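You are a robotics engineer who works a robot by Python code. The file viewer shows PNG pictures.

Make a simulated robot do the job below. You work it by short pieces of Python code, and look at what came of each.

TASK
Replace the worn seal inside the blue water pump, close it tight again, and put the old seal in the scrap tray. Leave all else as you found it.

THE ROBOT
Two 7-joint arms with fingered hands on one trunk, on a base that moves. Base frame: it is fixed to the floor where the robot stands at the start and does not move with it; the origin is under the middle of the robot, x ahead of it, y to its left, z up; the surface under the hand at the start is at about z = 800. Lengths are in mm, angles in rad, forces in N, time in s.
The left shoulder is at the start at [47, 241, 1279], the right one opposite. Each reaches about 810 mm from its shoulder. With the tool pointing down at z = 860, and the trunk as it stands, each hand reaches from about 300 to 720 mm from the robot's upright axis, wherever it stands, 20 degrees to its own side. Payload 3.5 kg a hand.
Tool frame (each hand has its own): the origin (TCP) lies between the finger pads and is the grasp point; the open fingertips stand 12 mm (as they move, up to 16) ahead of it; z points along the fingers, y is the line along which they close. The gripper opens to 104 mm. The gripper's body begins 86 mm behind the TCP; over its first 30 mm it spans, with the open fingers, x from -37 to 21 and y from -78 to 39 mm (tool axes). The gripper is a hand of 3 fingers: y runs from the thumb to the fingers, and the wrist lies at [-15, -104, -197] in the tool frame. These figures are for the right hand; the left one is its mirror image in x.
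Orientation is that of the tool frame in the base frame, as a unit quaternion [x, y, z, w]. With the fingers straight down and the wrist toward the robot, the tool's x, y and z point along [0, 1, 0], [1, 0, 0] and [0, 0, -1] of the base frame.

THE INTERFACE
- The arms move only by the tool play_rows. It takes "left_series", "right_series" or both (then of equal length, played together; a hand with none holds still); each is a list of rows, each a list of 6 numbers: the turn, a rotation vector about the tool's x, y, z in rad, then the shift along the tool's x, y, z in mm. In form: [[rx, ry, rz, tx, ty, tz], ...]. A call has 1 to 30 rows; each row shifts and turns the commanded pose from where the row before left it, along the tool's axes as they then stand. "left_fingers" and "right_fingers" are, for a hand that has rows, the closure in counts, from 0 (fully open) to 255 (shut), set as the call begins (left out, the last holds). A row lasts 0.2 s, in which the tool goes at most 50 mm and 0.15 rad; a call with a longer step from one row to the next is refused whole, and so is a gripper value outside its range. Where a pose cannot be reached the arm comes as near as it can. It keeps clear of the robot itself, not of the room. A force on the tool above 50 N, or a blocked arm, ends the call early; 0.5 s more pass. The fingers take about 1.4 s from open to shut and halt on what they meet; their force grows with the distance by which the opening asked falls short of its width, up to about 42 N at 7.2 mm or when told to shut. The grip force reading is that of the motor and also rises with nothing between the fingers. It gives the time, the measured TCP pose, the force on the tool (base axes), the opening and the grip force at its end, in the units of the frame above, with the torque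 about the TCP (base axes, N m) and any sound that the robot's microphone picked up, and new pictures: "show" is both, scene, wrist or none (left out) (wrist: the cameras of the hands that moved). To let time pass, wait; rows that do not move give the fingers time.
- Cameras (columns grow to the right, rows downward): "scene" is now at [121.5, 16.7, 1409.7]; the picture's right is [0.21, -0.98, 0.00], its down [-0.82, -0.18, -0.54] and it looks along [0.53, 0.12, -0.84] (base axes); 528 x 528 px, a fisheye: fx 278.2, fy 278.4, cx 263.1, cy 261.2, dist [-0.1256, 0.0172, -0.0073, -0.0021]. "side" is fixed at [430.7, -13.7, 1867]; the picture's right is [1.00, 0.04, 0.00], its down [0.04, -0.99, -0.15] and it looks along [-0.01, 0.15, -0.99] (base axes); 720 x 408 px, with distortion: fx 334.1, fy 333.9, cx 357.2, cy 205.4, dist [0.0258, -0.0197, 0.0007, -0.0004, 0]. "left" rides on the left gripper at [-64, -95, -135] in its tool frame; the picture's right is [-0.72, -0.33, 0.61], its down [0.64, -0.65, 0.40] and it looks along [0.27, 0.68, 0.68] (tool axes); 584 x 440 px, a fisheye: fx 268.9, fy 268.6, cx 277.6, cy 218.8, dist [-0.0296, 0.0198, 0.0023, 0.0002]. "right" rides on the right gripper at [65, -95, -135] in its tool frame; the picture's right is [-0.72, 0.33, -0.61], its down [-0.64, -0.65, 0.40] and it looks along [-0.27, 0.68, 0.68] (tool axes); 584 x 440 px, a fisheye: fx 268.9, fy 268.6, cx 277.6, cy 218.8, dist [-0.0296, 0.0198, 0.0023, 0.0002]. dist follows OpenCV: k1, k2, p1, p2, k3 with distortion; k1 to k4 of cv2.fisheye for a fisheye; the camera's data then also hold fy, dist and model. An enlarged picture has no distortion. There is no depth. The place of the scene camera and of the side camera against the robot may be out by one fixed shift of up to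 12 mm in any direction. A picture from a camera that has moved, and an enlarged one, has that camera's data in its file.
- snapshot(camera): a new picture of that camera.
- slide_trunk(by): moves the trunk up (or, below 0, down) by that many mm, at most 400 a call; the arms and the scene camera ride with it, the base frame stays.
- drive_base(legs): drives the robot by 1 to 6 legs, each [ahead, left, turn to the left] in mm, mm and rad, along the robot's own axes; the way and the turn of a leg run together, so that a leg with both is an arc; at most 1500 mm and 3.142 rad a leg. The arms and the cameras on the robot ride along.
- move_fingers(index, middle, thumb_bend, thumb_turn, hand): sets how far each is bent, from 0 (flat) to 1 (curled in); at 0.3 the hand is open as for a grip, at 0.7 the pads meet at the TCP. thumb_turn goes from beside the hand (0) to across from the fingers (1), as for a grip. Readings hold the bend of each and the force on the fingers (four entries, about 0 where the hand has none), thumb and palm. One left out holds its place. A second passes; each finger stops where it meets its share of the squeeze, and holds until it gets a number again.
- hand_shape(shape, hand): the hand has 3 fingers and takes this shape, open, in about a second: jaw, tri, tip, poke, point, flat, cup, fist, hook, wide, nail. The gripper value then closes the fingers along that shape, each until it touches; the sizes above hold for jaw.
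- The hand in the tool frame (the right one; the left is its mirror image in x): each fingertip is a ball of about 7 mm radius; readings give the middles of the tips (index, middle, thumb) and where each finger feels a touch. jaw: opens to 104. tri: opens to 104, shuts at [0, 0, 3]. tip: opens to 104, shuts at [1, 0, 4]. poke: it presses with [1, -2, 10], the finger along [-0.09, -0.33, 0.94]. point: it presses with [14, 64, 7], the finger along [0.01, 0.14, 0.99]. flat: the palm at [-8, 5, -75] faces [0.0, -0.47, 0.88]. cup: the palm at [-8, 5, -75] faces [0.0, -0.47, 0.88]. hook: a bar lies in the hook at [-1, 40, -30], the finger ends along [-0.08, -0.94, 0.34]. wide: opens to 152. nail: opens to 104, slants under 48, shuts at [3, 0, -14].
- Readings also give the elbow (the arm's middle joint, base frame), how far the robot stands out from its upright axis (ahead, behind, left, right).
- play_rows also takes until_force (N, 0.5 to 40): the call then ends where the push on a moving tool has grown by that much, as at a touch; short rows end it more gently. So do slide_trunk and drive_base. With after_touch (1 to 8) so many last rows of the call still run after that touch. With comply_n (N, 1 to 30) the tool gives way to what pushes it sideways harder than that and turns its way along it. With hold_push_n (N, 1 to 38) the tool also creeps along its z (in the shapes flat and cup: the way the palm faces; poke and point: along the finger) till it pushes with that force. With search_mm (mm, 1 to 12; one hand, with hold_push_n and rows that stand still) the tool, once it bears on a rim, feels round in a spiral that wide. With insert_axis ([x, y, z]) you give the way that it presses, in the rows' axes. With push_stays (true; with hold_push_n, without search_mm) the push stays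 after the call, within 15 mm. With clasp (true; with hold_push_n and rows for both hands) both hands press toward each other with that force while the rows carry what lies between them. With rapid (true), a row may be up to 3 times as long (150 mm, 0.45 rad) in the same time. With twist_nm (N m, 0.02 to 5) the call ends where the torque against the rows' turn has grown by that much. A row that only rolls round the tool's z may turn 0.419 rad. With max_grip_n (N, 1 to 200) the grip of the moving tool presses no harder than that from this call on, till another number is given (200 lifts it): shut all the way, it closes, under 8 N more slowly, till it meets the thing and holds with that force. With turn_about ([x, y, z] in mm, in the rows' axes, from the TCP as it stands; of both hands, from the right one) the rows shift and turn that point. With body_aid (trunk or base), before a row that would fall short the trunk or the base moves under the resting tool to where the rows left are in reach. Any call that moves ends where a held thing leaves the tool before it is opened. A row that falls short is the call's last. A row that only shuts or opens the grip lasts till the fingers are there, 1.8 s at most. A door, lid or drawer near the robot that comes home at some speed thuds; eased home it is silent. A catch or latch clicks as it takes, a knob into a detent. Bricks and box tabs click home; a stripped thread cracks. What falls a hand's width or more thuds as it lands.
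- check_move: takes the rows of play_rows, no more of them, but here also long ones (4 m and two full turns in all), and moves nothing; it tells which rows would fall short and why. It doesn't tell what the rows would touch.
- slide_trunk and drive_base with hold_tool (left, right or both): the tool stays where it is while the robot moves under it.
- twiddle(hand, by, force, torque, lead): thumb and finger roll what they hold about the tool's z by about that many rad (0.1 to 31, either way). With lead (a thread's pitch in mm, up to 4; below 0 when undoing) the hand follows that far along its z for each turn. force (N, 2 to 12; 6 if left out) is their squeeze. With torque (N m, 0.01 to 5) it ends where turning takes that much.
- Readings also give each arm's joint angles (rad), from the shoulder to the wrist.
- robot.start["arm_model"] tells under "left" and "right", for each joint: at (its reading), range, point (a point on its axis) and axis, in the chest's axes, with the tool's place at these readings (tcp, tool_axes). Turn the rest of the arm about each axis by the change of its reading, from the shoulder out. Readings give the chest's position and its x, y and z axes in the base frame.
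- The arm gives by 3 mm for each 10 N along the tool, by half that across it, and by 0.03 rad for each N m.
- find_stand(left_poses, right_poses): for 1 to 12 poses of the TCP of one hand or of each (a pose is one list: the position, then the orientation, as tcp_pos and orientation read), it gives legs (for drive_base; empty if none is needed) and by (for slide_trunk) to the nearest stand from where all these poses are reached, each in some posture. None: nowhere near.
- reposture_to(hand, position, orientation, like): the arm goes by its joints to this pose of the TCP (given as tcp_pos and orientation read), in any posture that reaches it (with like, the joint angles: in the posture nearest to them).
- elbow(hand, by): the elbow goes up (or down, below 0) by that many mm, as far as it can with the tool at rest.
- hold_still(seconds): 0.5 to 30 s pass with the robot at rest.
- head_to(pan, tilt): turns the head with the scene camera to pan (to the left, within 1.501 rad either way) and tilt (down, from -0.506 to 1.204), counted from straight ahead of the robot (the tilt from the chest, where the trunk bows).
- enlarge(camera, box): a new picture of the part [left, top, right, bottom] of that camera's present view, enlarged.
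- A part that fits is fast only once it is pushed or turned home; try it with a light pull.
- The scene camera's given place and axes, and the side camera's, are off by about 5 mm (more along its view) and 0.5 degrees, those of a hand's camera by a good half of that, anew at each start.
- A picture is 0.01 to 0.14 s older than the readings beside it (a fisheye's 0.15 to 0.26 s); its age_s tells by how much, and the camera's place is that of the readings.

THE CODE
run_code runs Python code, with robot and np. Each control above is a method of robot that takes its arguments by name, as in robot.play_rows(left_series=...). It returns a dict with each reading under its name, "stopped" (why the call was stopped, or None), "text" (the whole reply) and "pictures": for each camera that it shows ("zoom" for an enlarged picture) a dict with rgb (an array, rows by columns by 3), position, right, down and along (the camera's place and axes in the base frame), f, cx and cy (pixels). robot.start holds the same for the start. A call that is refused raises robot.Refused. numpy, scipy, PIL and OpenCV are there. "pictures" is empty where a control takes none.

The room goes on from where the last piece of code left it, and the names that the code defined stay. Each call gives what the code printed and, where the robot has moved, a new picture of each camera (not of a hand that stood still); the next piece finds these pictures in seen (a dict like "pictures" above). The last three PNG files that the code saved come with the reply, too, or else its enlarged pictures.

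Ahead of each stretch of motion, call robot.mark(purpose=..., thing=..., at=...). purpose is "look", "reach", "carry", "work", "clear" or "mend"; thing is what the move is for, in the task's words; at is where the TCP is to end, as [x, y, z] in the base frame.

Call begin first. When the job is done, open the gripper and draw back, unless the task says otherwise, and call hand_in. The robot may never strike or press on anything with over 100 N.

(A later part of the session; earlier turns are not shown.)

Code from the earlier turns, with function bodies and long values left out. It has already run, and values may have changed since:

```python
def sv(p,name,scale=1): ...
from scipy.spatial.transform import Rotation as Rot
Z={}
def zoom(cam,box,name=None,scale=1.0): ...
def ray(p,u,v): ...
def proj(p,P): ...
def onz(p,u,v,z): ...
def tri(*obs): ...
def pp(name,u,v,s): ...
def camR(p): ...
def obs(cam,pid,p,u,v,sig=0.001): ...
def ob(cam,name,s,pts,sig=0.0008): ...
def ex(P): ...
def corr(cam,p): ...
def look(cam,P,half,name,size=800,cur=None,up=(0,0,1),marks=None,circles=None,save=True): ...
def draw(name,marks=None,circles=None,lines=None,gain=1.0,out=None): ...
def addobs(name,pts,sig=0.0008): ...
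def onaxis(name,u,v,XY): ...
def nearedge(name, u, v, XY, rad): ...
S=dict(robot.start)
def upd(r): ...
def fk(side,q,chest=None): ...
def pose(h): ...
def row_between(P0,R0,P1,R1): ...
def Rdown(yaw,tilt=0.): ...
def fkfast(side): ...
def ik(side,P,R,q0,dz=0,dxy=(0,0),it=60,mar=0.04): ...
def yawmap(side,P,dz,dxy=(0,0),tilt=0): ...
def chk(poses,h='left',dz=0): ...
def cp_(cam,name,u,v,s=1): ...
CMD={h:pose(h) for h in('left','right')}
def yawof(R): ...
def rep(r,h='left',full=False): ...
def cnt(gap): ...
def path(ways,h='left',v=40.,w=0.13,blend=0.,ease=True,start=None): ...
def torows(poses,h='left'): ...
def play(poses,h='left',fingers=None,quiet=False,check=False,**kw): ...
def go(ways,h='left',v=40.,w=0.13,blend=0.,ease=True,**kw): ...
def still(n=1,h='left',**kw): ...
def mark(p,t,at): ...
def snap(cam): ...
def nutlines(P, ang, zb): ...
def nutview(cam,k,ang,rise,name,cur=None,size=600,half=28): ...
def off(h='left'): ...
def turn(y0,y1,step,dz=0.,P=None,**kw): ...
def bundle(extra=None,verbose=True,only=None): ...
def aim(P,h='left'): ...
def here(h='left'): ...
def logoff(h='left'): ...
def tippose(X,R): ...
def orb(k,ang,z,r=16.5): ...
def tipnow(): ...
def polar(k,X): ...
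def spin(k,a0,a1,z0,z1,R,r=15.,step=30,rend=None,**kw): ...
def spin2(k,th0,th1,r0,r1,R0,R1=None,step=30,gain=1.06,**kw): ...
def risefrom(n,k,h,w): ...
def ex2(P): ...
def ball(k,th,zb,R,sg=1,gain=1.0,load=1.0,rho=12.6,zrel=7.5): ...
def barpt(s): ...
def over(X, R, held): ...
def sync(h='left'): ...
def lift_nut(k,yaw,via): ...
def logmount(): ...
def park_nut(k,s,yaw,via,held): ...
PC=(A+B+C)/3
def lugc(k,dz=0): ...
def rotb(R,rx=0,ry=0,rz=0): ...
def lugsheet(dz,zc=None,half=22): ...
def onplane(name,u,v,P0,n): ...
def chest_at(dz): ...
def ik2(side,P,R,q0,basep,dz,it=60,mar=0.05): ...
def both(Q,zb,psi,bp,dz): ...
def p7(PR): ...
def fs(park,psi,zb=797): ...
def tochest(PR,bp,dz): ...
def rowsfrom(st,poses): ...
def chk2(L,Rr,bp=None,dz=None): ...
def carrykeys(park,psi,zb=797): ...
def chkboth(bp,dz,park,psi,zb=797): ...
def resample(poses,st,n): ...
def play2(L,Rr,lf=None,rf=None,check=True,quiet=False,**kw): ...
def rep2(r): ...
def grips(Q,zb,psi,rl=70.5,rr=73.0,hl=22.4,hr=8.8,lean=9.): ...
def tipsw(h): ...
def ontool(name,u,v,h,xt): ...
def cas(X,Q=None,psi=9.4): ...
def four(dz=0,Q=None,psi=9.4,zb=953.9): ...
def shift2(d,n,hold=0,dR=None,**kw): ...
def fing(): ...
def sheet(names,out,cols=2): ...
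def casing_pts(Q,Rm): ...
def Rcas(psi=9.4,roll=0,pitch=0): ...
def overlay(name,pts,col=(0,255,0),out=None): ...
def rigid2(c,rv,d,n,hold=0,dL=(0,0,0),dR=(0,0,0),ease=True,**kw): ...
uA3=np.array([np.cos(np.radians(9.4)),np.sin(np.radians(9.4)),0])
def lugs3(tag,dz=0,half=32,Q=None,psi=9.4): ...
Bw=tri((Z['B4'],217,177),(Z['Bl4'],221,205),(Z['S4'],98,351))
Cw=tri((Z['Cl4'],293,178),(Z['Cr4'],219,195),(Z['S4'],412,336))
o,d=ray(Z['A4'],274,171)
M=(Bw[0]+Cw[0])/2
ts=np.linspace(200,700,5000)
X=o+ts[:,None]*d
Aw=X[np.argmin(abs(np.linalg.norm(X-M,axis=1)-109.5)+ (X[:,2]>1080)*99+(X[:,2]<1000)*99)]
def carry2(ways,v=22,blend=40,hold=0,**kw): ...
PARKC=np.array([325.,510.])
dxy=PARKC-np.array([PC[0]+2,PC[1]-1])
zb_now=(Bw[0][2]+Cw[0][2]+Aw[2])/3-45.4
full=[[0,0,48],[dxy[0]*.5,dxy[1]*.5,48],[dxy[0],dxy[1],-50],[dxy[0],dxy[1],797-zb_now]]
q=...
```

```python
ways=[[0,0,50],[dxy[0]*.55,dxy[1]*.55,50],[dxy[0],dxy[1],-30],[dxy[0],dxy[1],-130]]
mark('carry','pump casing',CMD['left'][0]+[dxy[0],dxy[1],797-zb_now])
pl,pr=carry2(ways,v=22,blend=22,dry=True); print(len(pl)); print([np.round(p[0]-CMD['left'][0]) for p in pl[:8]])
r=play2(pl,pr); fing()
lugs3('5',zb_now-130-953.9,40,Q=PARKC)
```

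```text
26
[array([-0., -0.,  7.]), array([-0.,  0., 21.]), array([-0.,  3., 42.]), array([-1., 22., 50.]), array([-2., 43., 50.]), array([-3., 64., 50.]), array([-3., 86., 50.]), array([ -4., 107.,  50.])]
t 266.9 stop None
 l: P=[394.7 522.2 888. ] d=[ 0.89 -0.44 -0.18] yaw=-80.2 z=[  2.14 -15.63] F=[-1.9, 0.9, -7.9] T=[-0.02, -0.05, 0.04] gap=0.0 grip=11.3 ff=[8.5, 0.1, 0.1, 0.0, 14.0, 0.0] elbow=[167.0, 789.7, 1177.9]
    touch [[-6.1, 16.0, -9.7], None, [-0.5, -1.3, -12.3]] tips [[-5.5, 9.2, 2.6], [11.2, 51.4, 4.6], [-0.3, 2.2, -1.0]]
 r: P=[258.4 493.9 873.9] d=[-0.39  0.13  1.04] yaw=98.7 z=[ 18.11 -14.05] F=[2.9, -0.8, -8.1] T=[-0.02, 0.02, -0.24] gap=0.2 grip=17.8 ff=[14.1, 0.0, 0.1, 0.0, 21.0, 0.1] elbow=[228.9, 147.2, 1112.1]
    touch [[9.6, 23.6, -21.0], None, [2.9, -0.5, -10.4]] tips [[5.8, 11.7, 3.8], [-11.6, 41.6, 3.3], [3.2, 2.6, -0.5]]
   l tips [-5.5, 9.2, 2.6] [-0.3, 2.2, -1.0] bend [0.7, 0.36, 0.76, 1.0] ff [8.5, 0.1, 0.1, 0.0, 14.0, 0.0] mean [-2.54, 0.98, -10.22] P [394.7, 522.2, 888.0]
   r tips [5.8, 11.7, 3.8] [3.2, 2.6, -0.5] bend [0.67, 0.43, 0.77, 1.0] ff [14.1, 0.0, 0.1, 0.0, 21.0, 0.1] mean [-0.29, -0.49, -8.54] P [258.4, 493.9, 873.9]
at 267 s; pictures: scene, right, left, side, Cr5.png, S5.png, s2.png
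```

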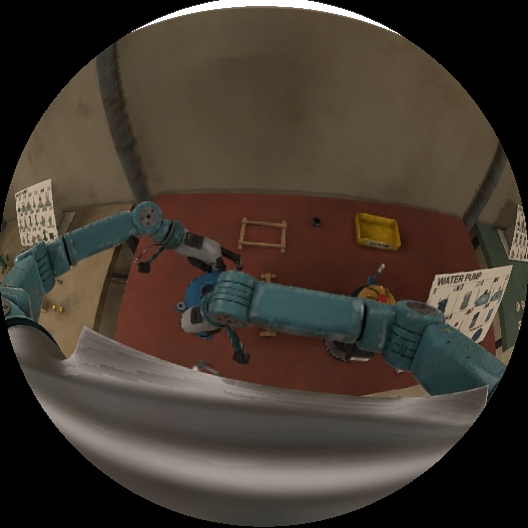

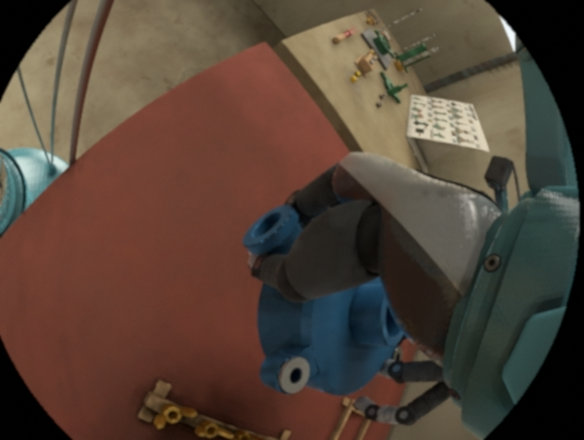

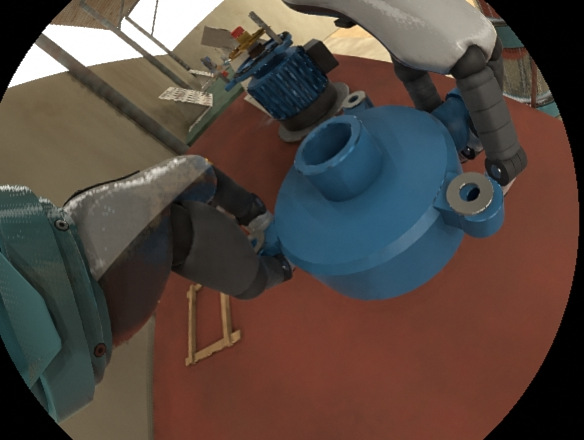

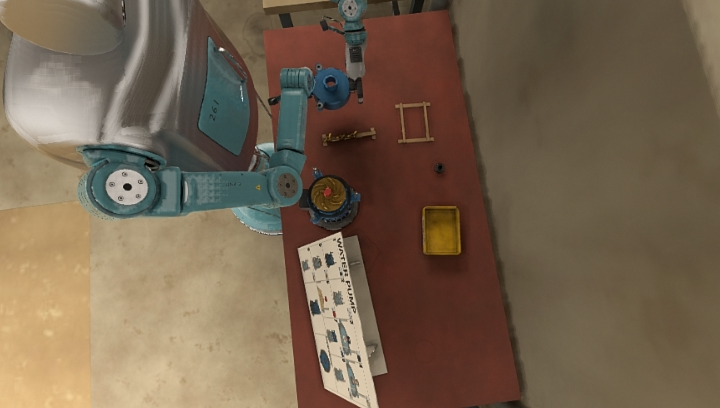

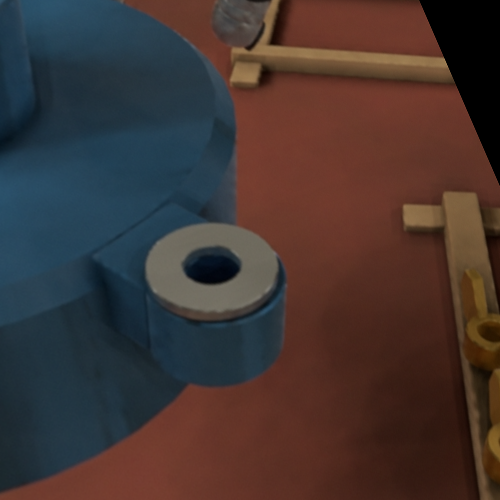

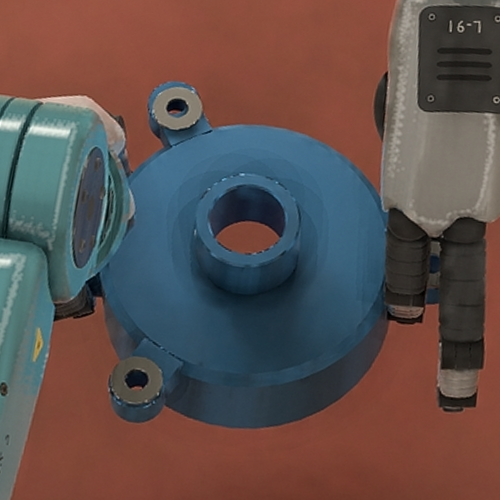

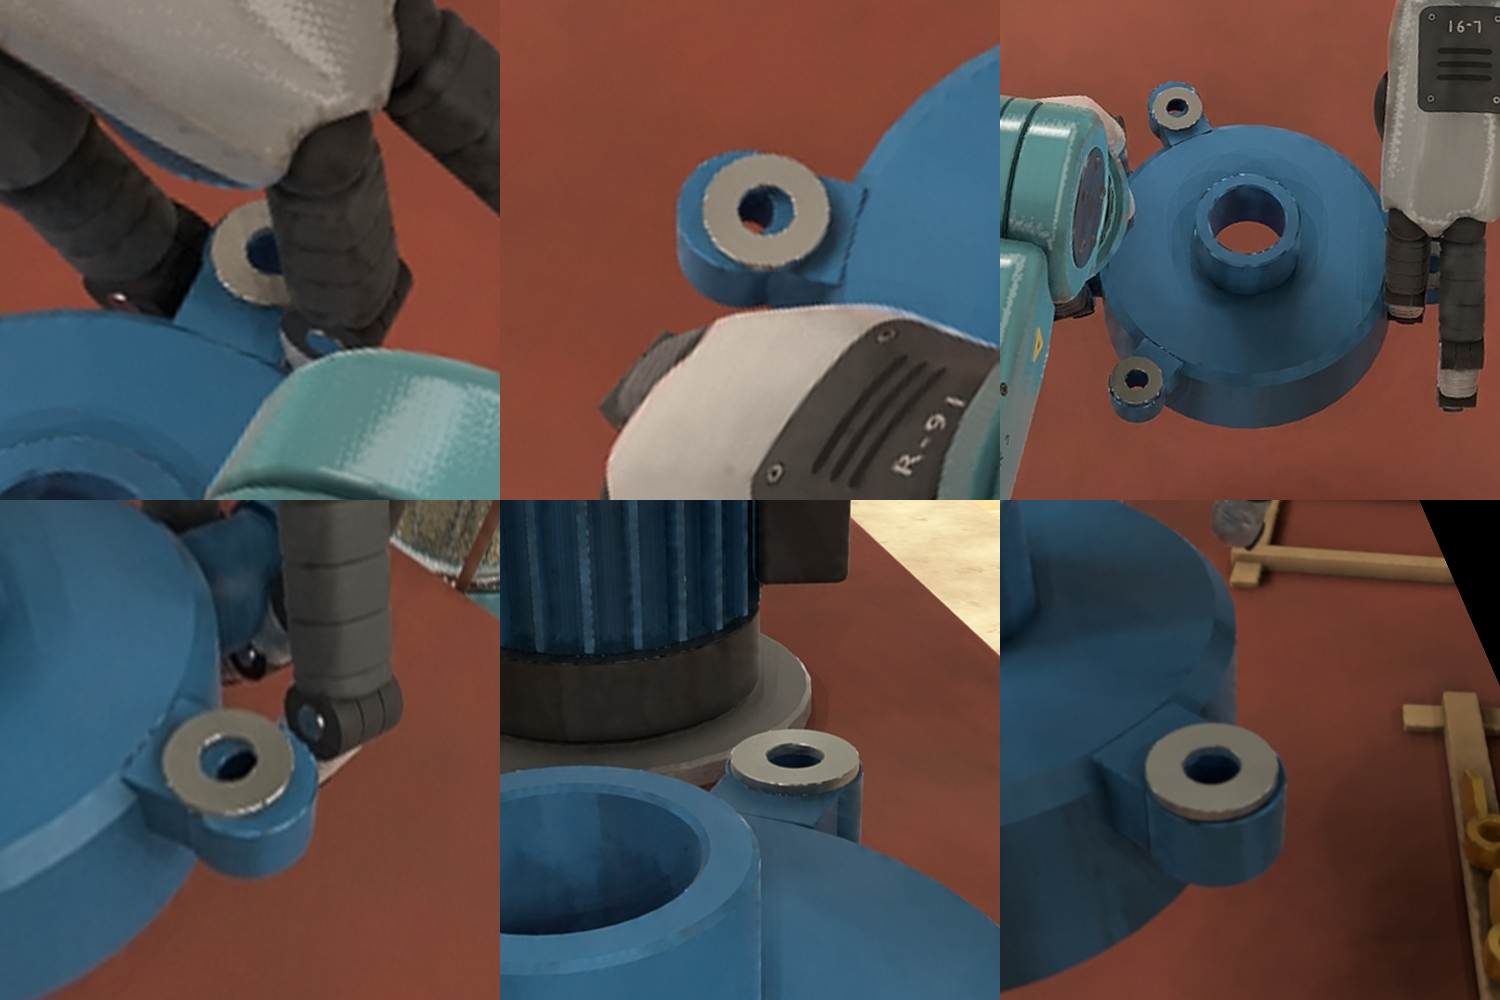

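```python
n=11; t=(np.arange(n)+1)/n; t=np.r_[1-(1-t*t*(3-2*t))**1.3,1,1]
L=[(CMD['left'][0]+np.array([0,0,-69.])*x,CMD['left'][1]) for x in t]; Rr=[(CMD['right'][0]+np.array([0.5,0,-63.])*x,CMD['right'][1]) for x in t]
r=play2(L,Rr); fing()
gl,gr=grips(PARKC,800,9.4)
look('right',gr[0],60,'a',size=700,marks=tipsw('right')); look('left',[PARKC[0]+30,PARKC[1]+50,805],60,'b',size=700,circles=[([PARKC[0],PARKC[1],797],60)])
sheet(['a','b'],'s1',2)
```

```text
t 269.6 stop None
 l: P=[396.  521.6 820.9] d=[ 2.19 -1.04  1.72] yaw=-80.2 z=[  2.12 -15.43] F=[-2.1, 0.6, -6.6] T=[-0.04, -0.04, 0.07] gap=0.0 grip=10.3 ff=[7.9, 0.0, 0.0, 0.0, 12.4, 0.1] elbow=[172.8, 755.3, 1138.0]
    touch [[-6.9, 15.0, -10.8], None, [-0.5, -1.6, -12.5]] tips [[-5.5, 9.2, 2.6], [11.2, 51.4, 4.6], [0.0, 1.7, -1.6]]
 r: P=[259.7 496.3 815.5] d=[0.41 2.53 5.64] yaw=98.7 z=[ 18.13 -12.08] F=[3.8, -2.6, 3.8] T=[0.53, 0.01, -0.3] gap=0.2 grip=27.2 ff=[15.5, 15.3, 0.0, 0.0, 22.2, 0.1] elbow=[208.8, 156.4, 1101.0]
    touch [[8.9, 23.6, -22.0], [-7.3, 40.1, 10.4], [3.4, 0.3, -9.7]] tips [[5.8, 11.7, 3.8], [-11.2, 39.9, 3.1], [4.0, 2.6, -0.8]]
   l tips [-5.5, 9.2, 2.6] [0.0, 1.7, -1.6] bend [0.7, 0.36, 0.76, 1.0] ff [7.9, 0.0, 0.0, 0.0, 12.4, 0.1] mean [-2.07, 0.59, -6.79] P [396.0, 521.6, 820.9]
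   r tips [5.8, 11.7, 3.8] [4.0, 2.6, -0.8] bend [0.67, 0.45, 0.77, 1.0] ff [15.5, 15.3, 0.0, 0.0, 22.2, 0.1] mean [3.51, -2.09, 3.66] P [259.7, 496.3, 815.5]
at 270 s; pictures: scene, right, left, side, a.png, b.png, s1.png
```

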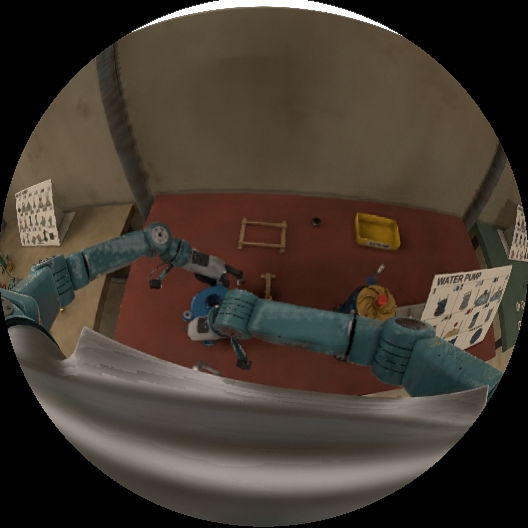

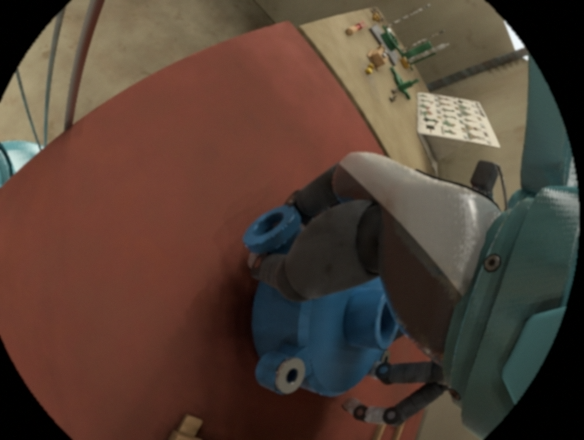

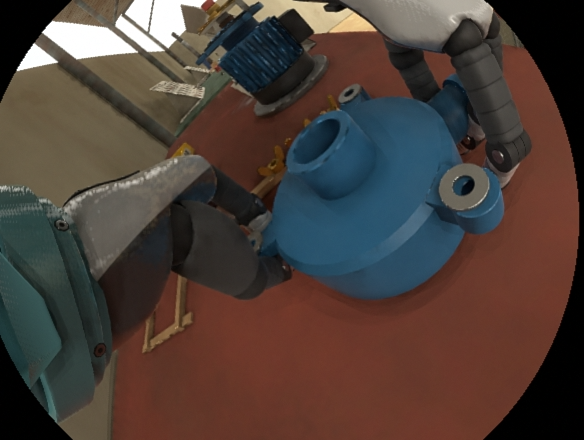

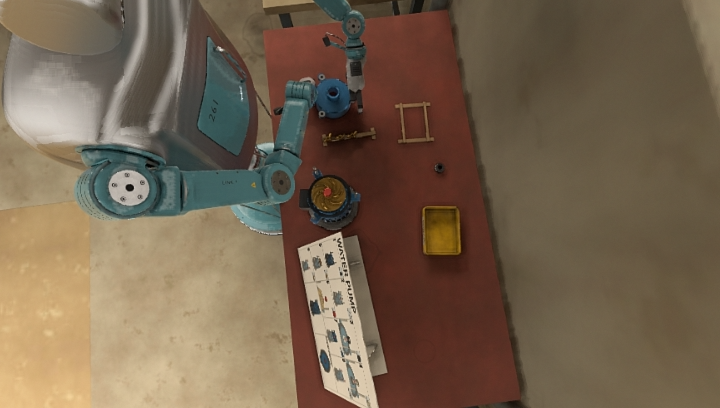

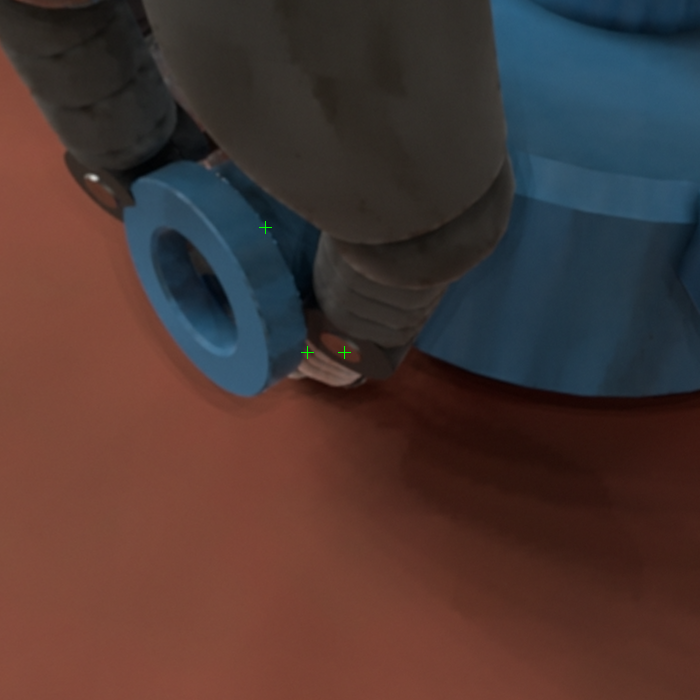

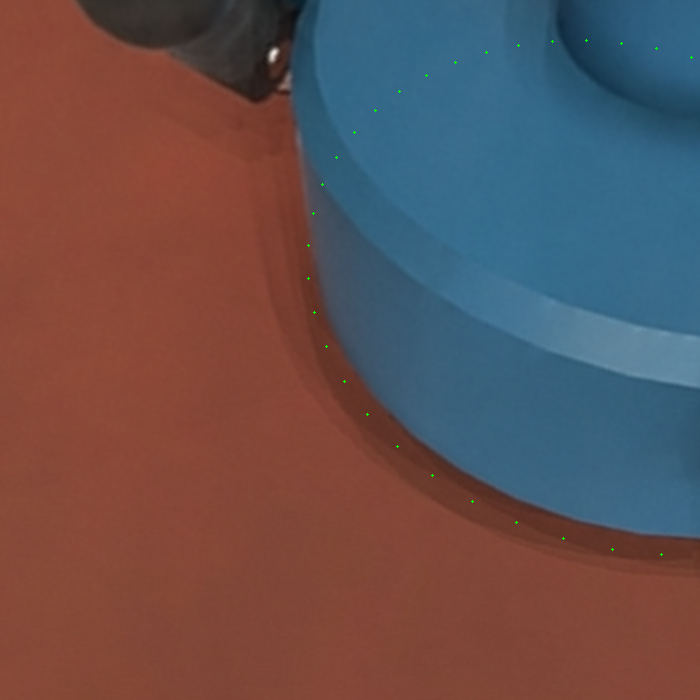

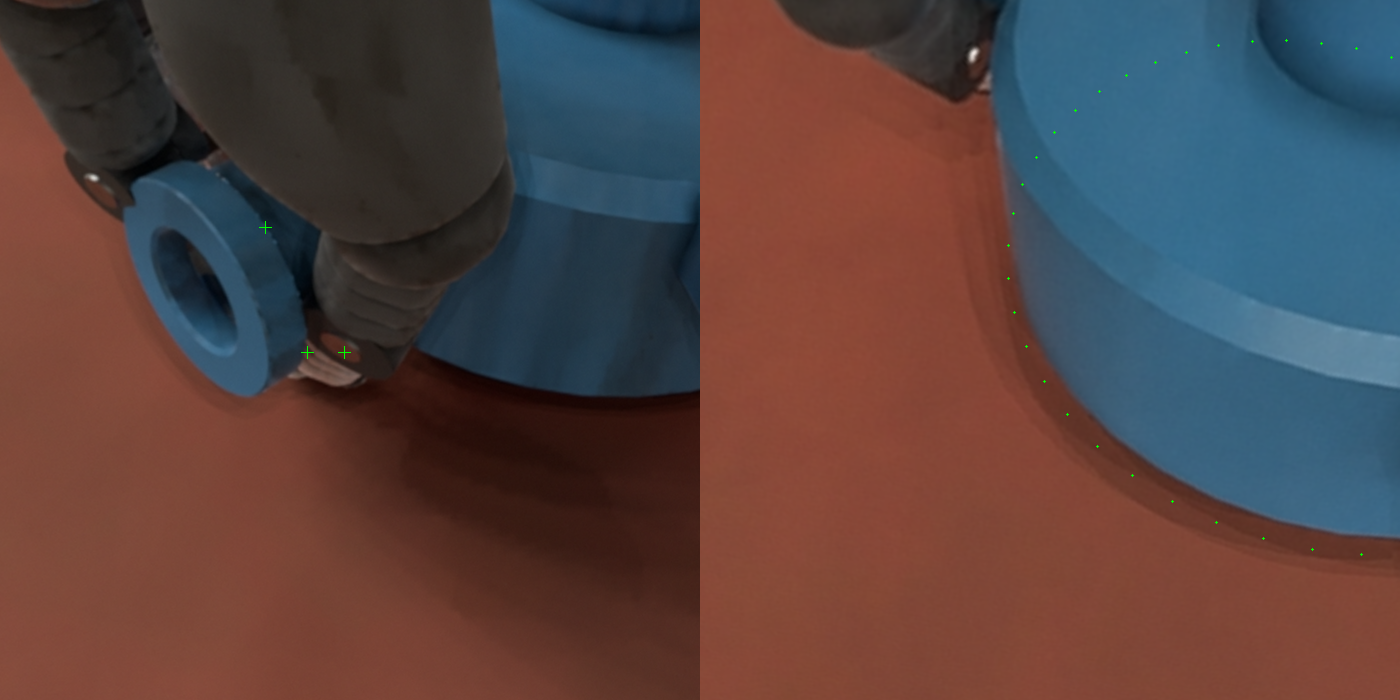

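```python
mark('carry','pump casing (set down)',CMD['left'][0]+[0,0,-8])
r=upd(robot.move_fingers(index=0.61,thumb_bend=0.68,hand='right')); rep2(r); fing()
look('right',gr[0],60,'a',size=700,marks=tipsw('right')); look('left',[PARKC[0],PARKC[1]+30,825],80,'b',size=700,circles=[([PARKC[0],PARKC[1],800.5],60)])
sheet(['a','b'],'s1',2)
```

```text
t 270.9 stop None
 l: P=[396.4 521.1 821.2] d=[ 2.59 -1.54  2.02] yaw=-80.0 z=[  2.17 -15.62] F=[1.6, 0.3, -6.1] T=[-0.03, 0.0, 0.12] gap=0.0 grip=11.1 ff=[9.7, 0.1, 0.0, 0.0, 12.7, 0.0] elbow=[172.8, 755.3, 1138.0]
    touch [[-7.5, 16.4, -10.4], None, [0.5, -1.8, -12.9]] tips [[-5.5, 9.2, 2.6], [11.2, 51.4, 4.6], [0.1, 2.2, -2.2]]
 r: P=[259.5 496.8 816.6] d=[0.21 3.03 6.74] yaw=98.8 z=[ 18.49 -11.43] F=[2.3, -4.0, 10.8] T=[0.43, -0.07, -0.09] gap=21.1 grip=7.7 ff=[1.5, 12.3, 0.0, 0.0, 1.6, 0.0] elbow=[208.8, 156.4, 1101.0]
    touch [[6.1, 15.2, 1.9], [-4.2, 42.4, 12.0], [0.8, -10.7, -2.6]] tips [[6.1, 21.1, 4.2], [-9.8, 42.8, 3.6], [1.1, -15.2, 4.3]]
   l tips [-5.5, 9.2, 2.6] [0.1, 2.2, -2.2] bend [0.7, 0.36, 0.76, 1.0] ff [9.7, 0.1, 0.0, 0.0, 12.7, 0.0] mean [-0.54, -0.29, -6.56] P [396.4, 521.1, 821.2]
   r tips [6.1, 21.1, 4.2] [1.1, -15.2, 4.3] bend [0.6, 0.42, 0.67, 1.0] ff [1.5, 12.3, 0.0, 0.0, 1.6, 0.0] mean [2.35, -2.82, 8.55] P [259.5, 496.8, 816.6]
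at 271 s; pictures: scene, right, side, a.png, b.png, s1.png
```

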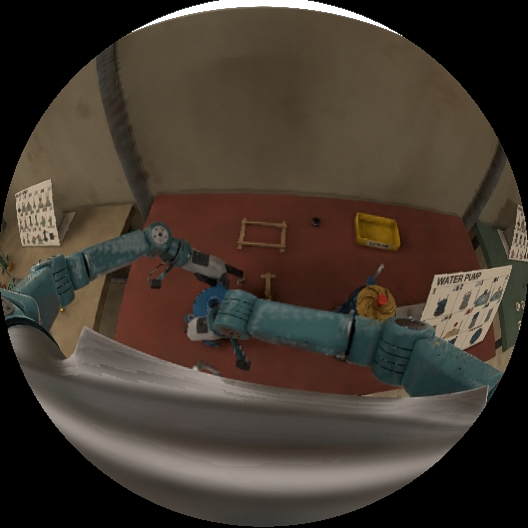

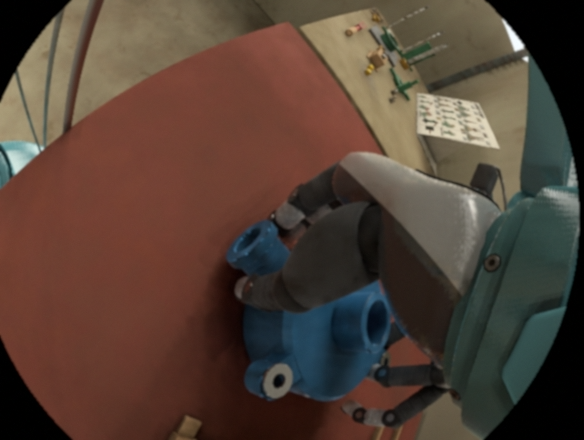

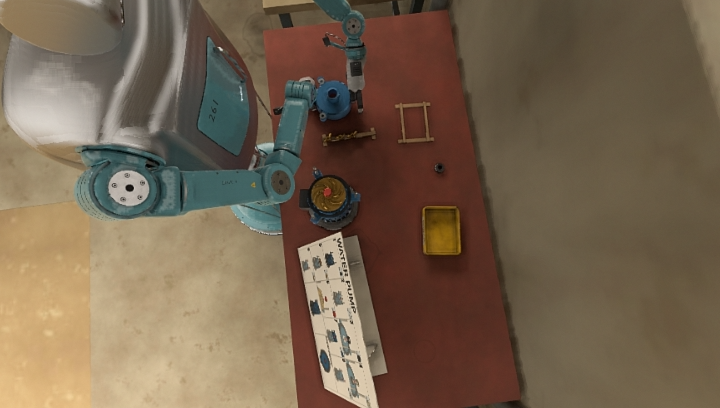

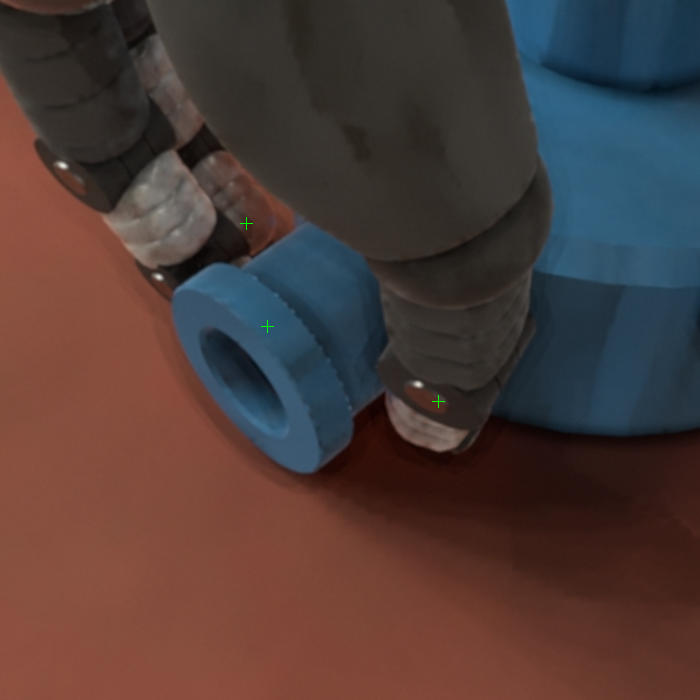

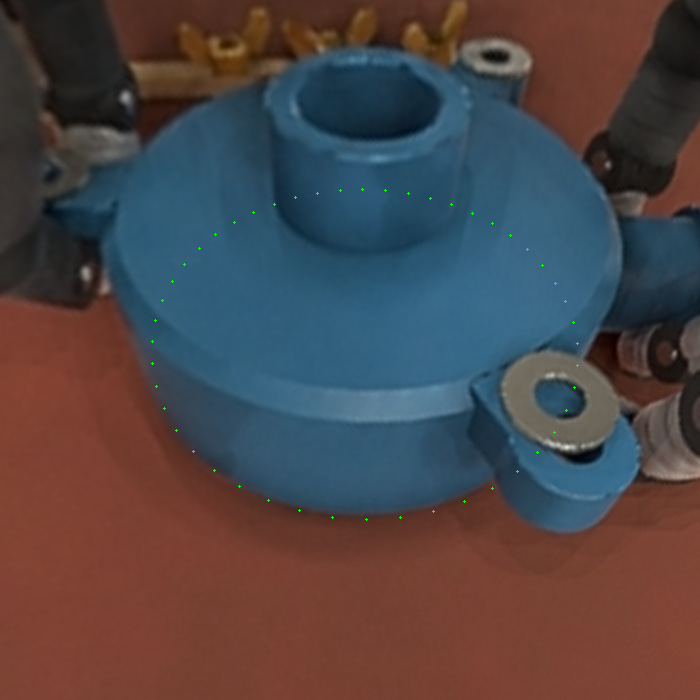

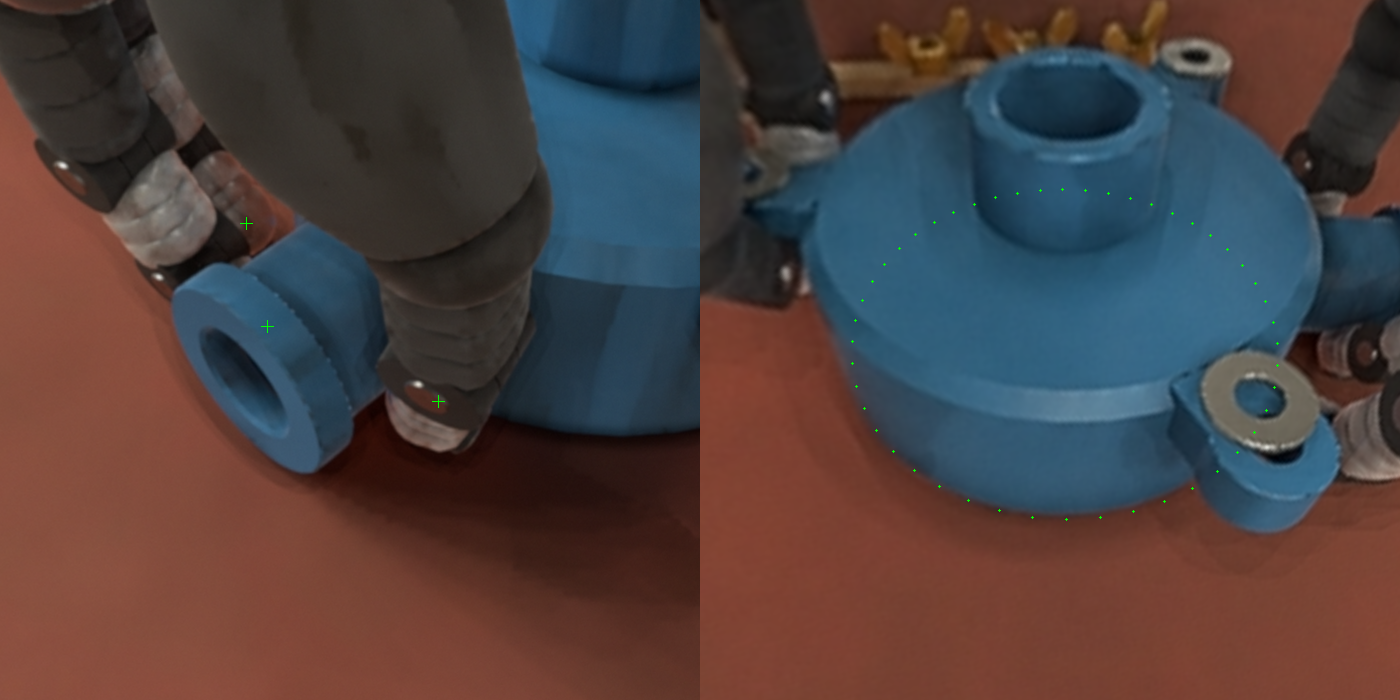

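```python
r=shift2([0,0,-8],5,hold=2,dR=[0,0,6]); fing()
look('left',[PARKC[0],PARKC[1]+30,825],80,'b',size=700,circles=[([PARKC[0],PARKC[1],800.5],60)])
```

```text
t 272.8 stop None
 l: P=[395.5 521.1 813.4] d=[ 1.69 -1.54  2.22] yaw=-80.0 z=[  2.35 -15.41] F=[-0.9, 0.3, -1.8] T=[-0.01, -0.02, 0.07] gap=0.0 grip=6.9 ff=[4.9, 0.0, 0.0, 0.0, 8.7, 0.1] elbow=[170.3, 751.6, 1141.0]
    touch [[-7.5, 16.1, -13.7], None, [-1.0, -0.1, -12.1]] tips [[-5.5, 9.2, 2.6], [11.2, 51.4, 4.6], [0.2, 5.3, -2.6]]
 r: P=[258.1 494.6 818.5] d=[-1.19  0.83  2.64] yaw=99.0 z=[ 18.06 -13.03] F=[0.0, -2.4, 1.7] T=[0.22, -0.02, 0.03] gap=20.1 grip=5.5 ff=[3.1, 5.1, 0.0, 0.1, 3.4, 0.1] elbow=[207.5, 155.1, 1098.0]
    touch [[5.6, 16.0, 2.7], [-12.1, 48.8, 12.0], [1.1, -10.4, -2.4]] tips [[5.7, 21.2, 5.5], [-15.8, 47.2, 4.4], [1.9, -14.1, 3.6]]
   l tips [-5.5, 9.2, 2.6] [0.2, 5.3, -2.6] bend [0.7, 0.36, 0.77, 1.0] ff [4.9, 0.0, 0.0, 0.0, 8.7, 0.1] mean [-1.06, 0.11, -1.82] P [395.5, 521.1, 813.4]
   r tips [5.7, 21.2, 5.5] [1.9, -14.1, 3.6] bend [0.59, 0.39, 0.68, 1.0] ff [3.1, 5.1, 0.0, 0.1, 3.4, 0.1] mean [-0.25, 0.12, -0.92] P [258.1, 494.6, 818.5]
at 273 s; pictures: scene, left, side, b.png
```

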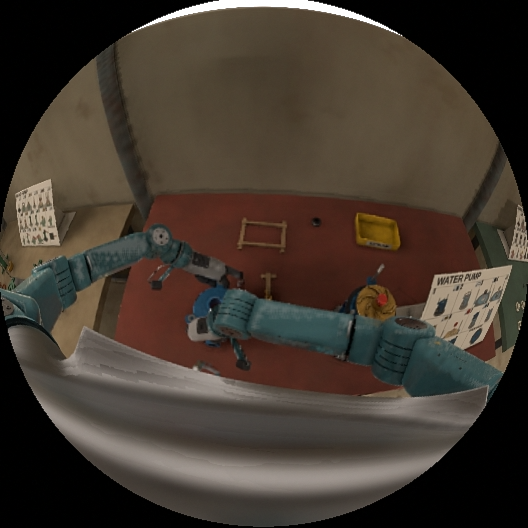

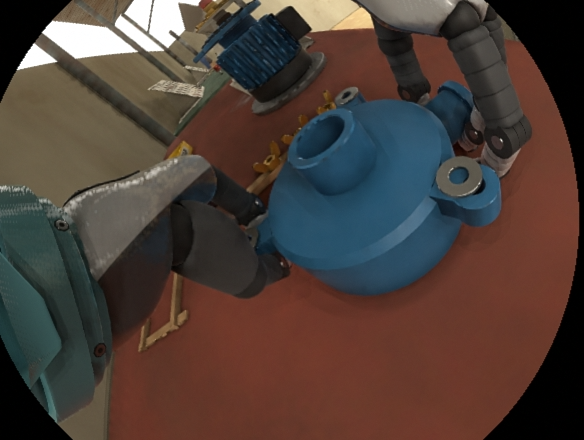

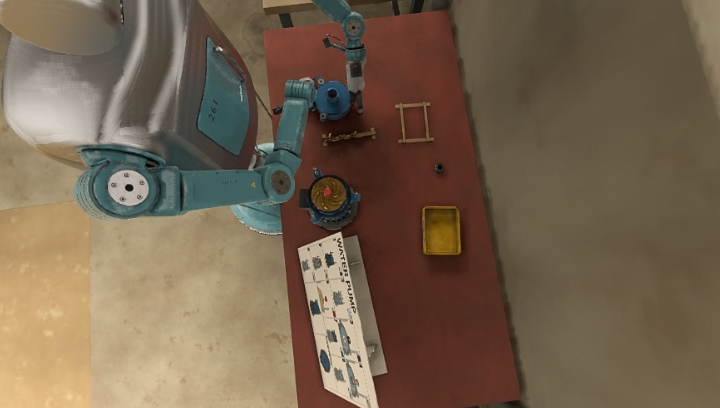

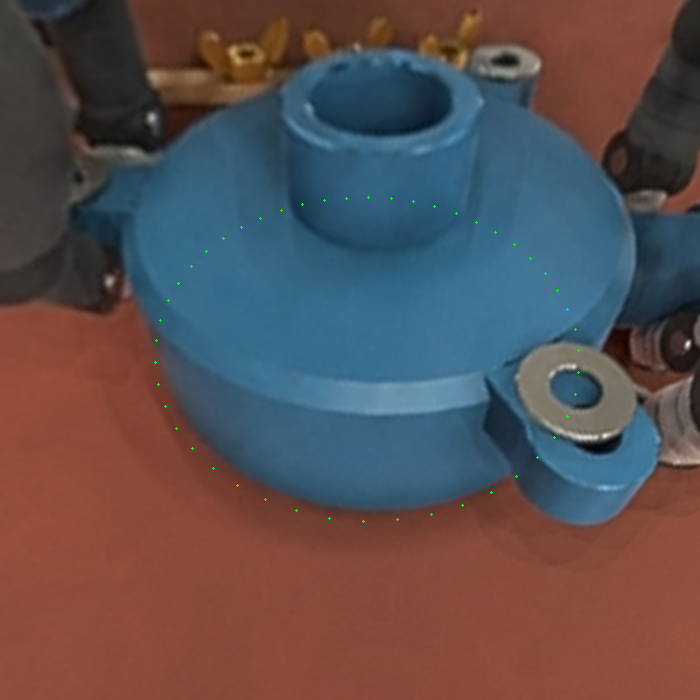

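```python
mark('clear','pump casing',CMD['left'][0]+[0,0,80])
r=upd(robot.move_fingers(index=0.52,thumb_bend=0.60,hand='left'))
r=upd(robot.move_fingers(index=0.49,thumb_bend=0.54,hand='right')); rep2(r); fing()
look('left',[PC[0],PC[1],980],65,'p1',size=1000)
look('side',[PC[0],PC[1],990],70,'p2',size=1000)
look('scene',[PC[0],PC[1],990],70,'p3',size=1000)
```

```text
t 275.4 stop None
 l: P=[398.4 520.7 818. ] d=[ 4.59 -1.94  6.82] yaw=-80.3 z=[  2.45 -14.8 ] F=[1.4, -1.9, 10.2] T=[0.22, 0.0, -0.05] gap=41.9 grip=4.9 ff=[0.1, 0.0, 0.0, 0.0, 10.3, 0.0] elbow=[171.2, 752.1, 1140.2]
    touch [None, None, [0.5, -29.6, 12.5]] tips [[-6.2, 30.4, 3.6], [11.2, 51.4, 4.6], [2.6, -24.7, 4.4]]
 r: P=[257.6 493.9 818.8] d=[-1.69  0.13  2.94] yaw=98.8 z=[ 17.65 -13.11] F=[0.3, -2.6, 5.0] T=[0.1, 0.08, -0.01] gap=52.5 grip=2.9 ff=[4.6, 0.1, 0.2, 0.0, 0.0, 0.0] elbow=[211.1, 155.5, 1101.3]
    touch [[10.3, 38.7, 12.3], None, None] tips [[7.0, 36.8, 4.0], [-9.0, 46.2, 3.2], [-0.8, -31.0, 2.7]]
   l tips [-6.2, 30.4, 3.6] [2.6, -24.7, 4.4] bend [0.52, 0.36, 0.6, 1.0] ff [0.1, 0.0, 0.0, 0.0, 10.3, 0.0] mean [1.56, -2.07, 10.48] P [398.4, 520.7, 818.0]
   r tips [7.0, 36.8, 4.0] [-0.8, -31.0, 2.7] bend [0.48, 0.4, 0.52, 1.0] ff [4.6, 0.1, 0.2, 0.0, 0.0, 0.0] mean [0.73, -1.16, 3.33] P [257.6, 493.9, 818.8]
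at 275 s; pictures: scene, right, left, side, p1.png, p2.png, p3.png
```

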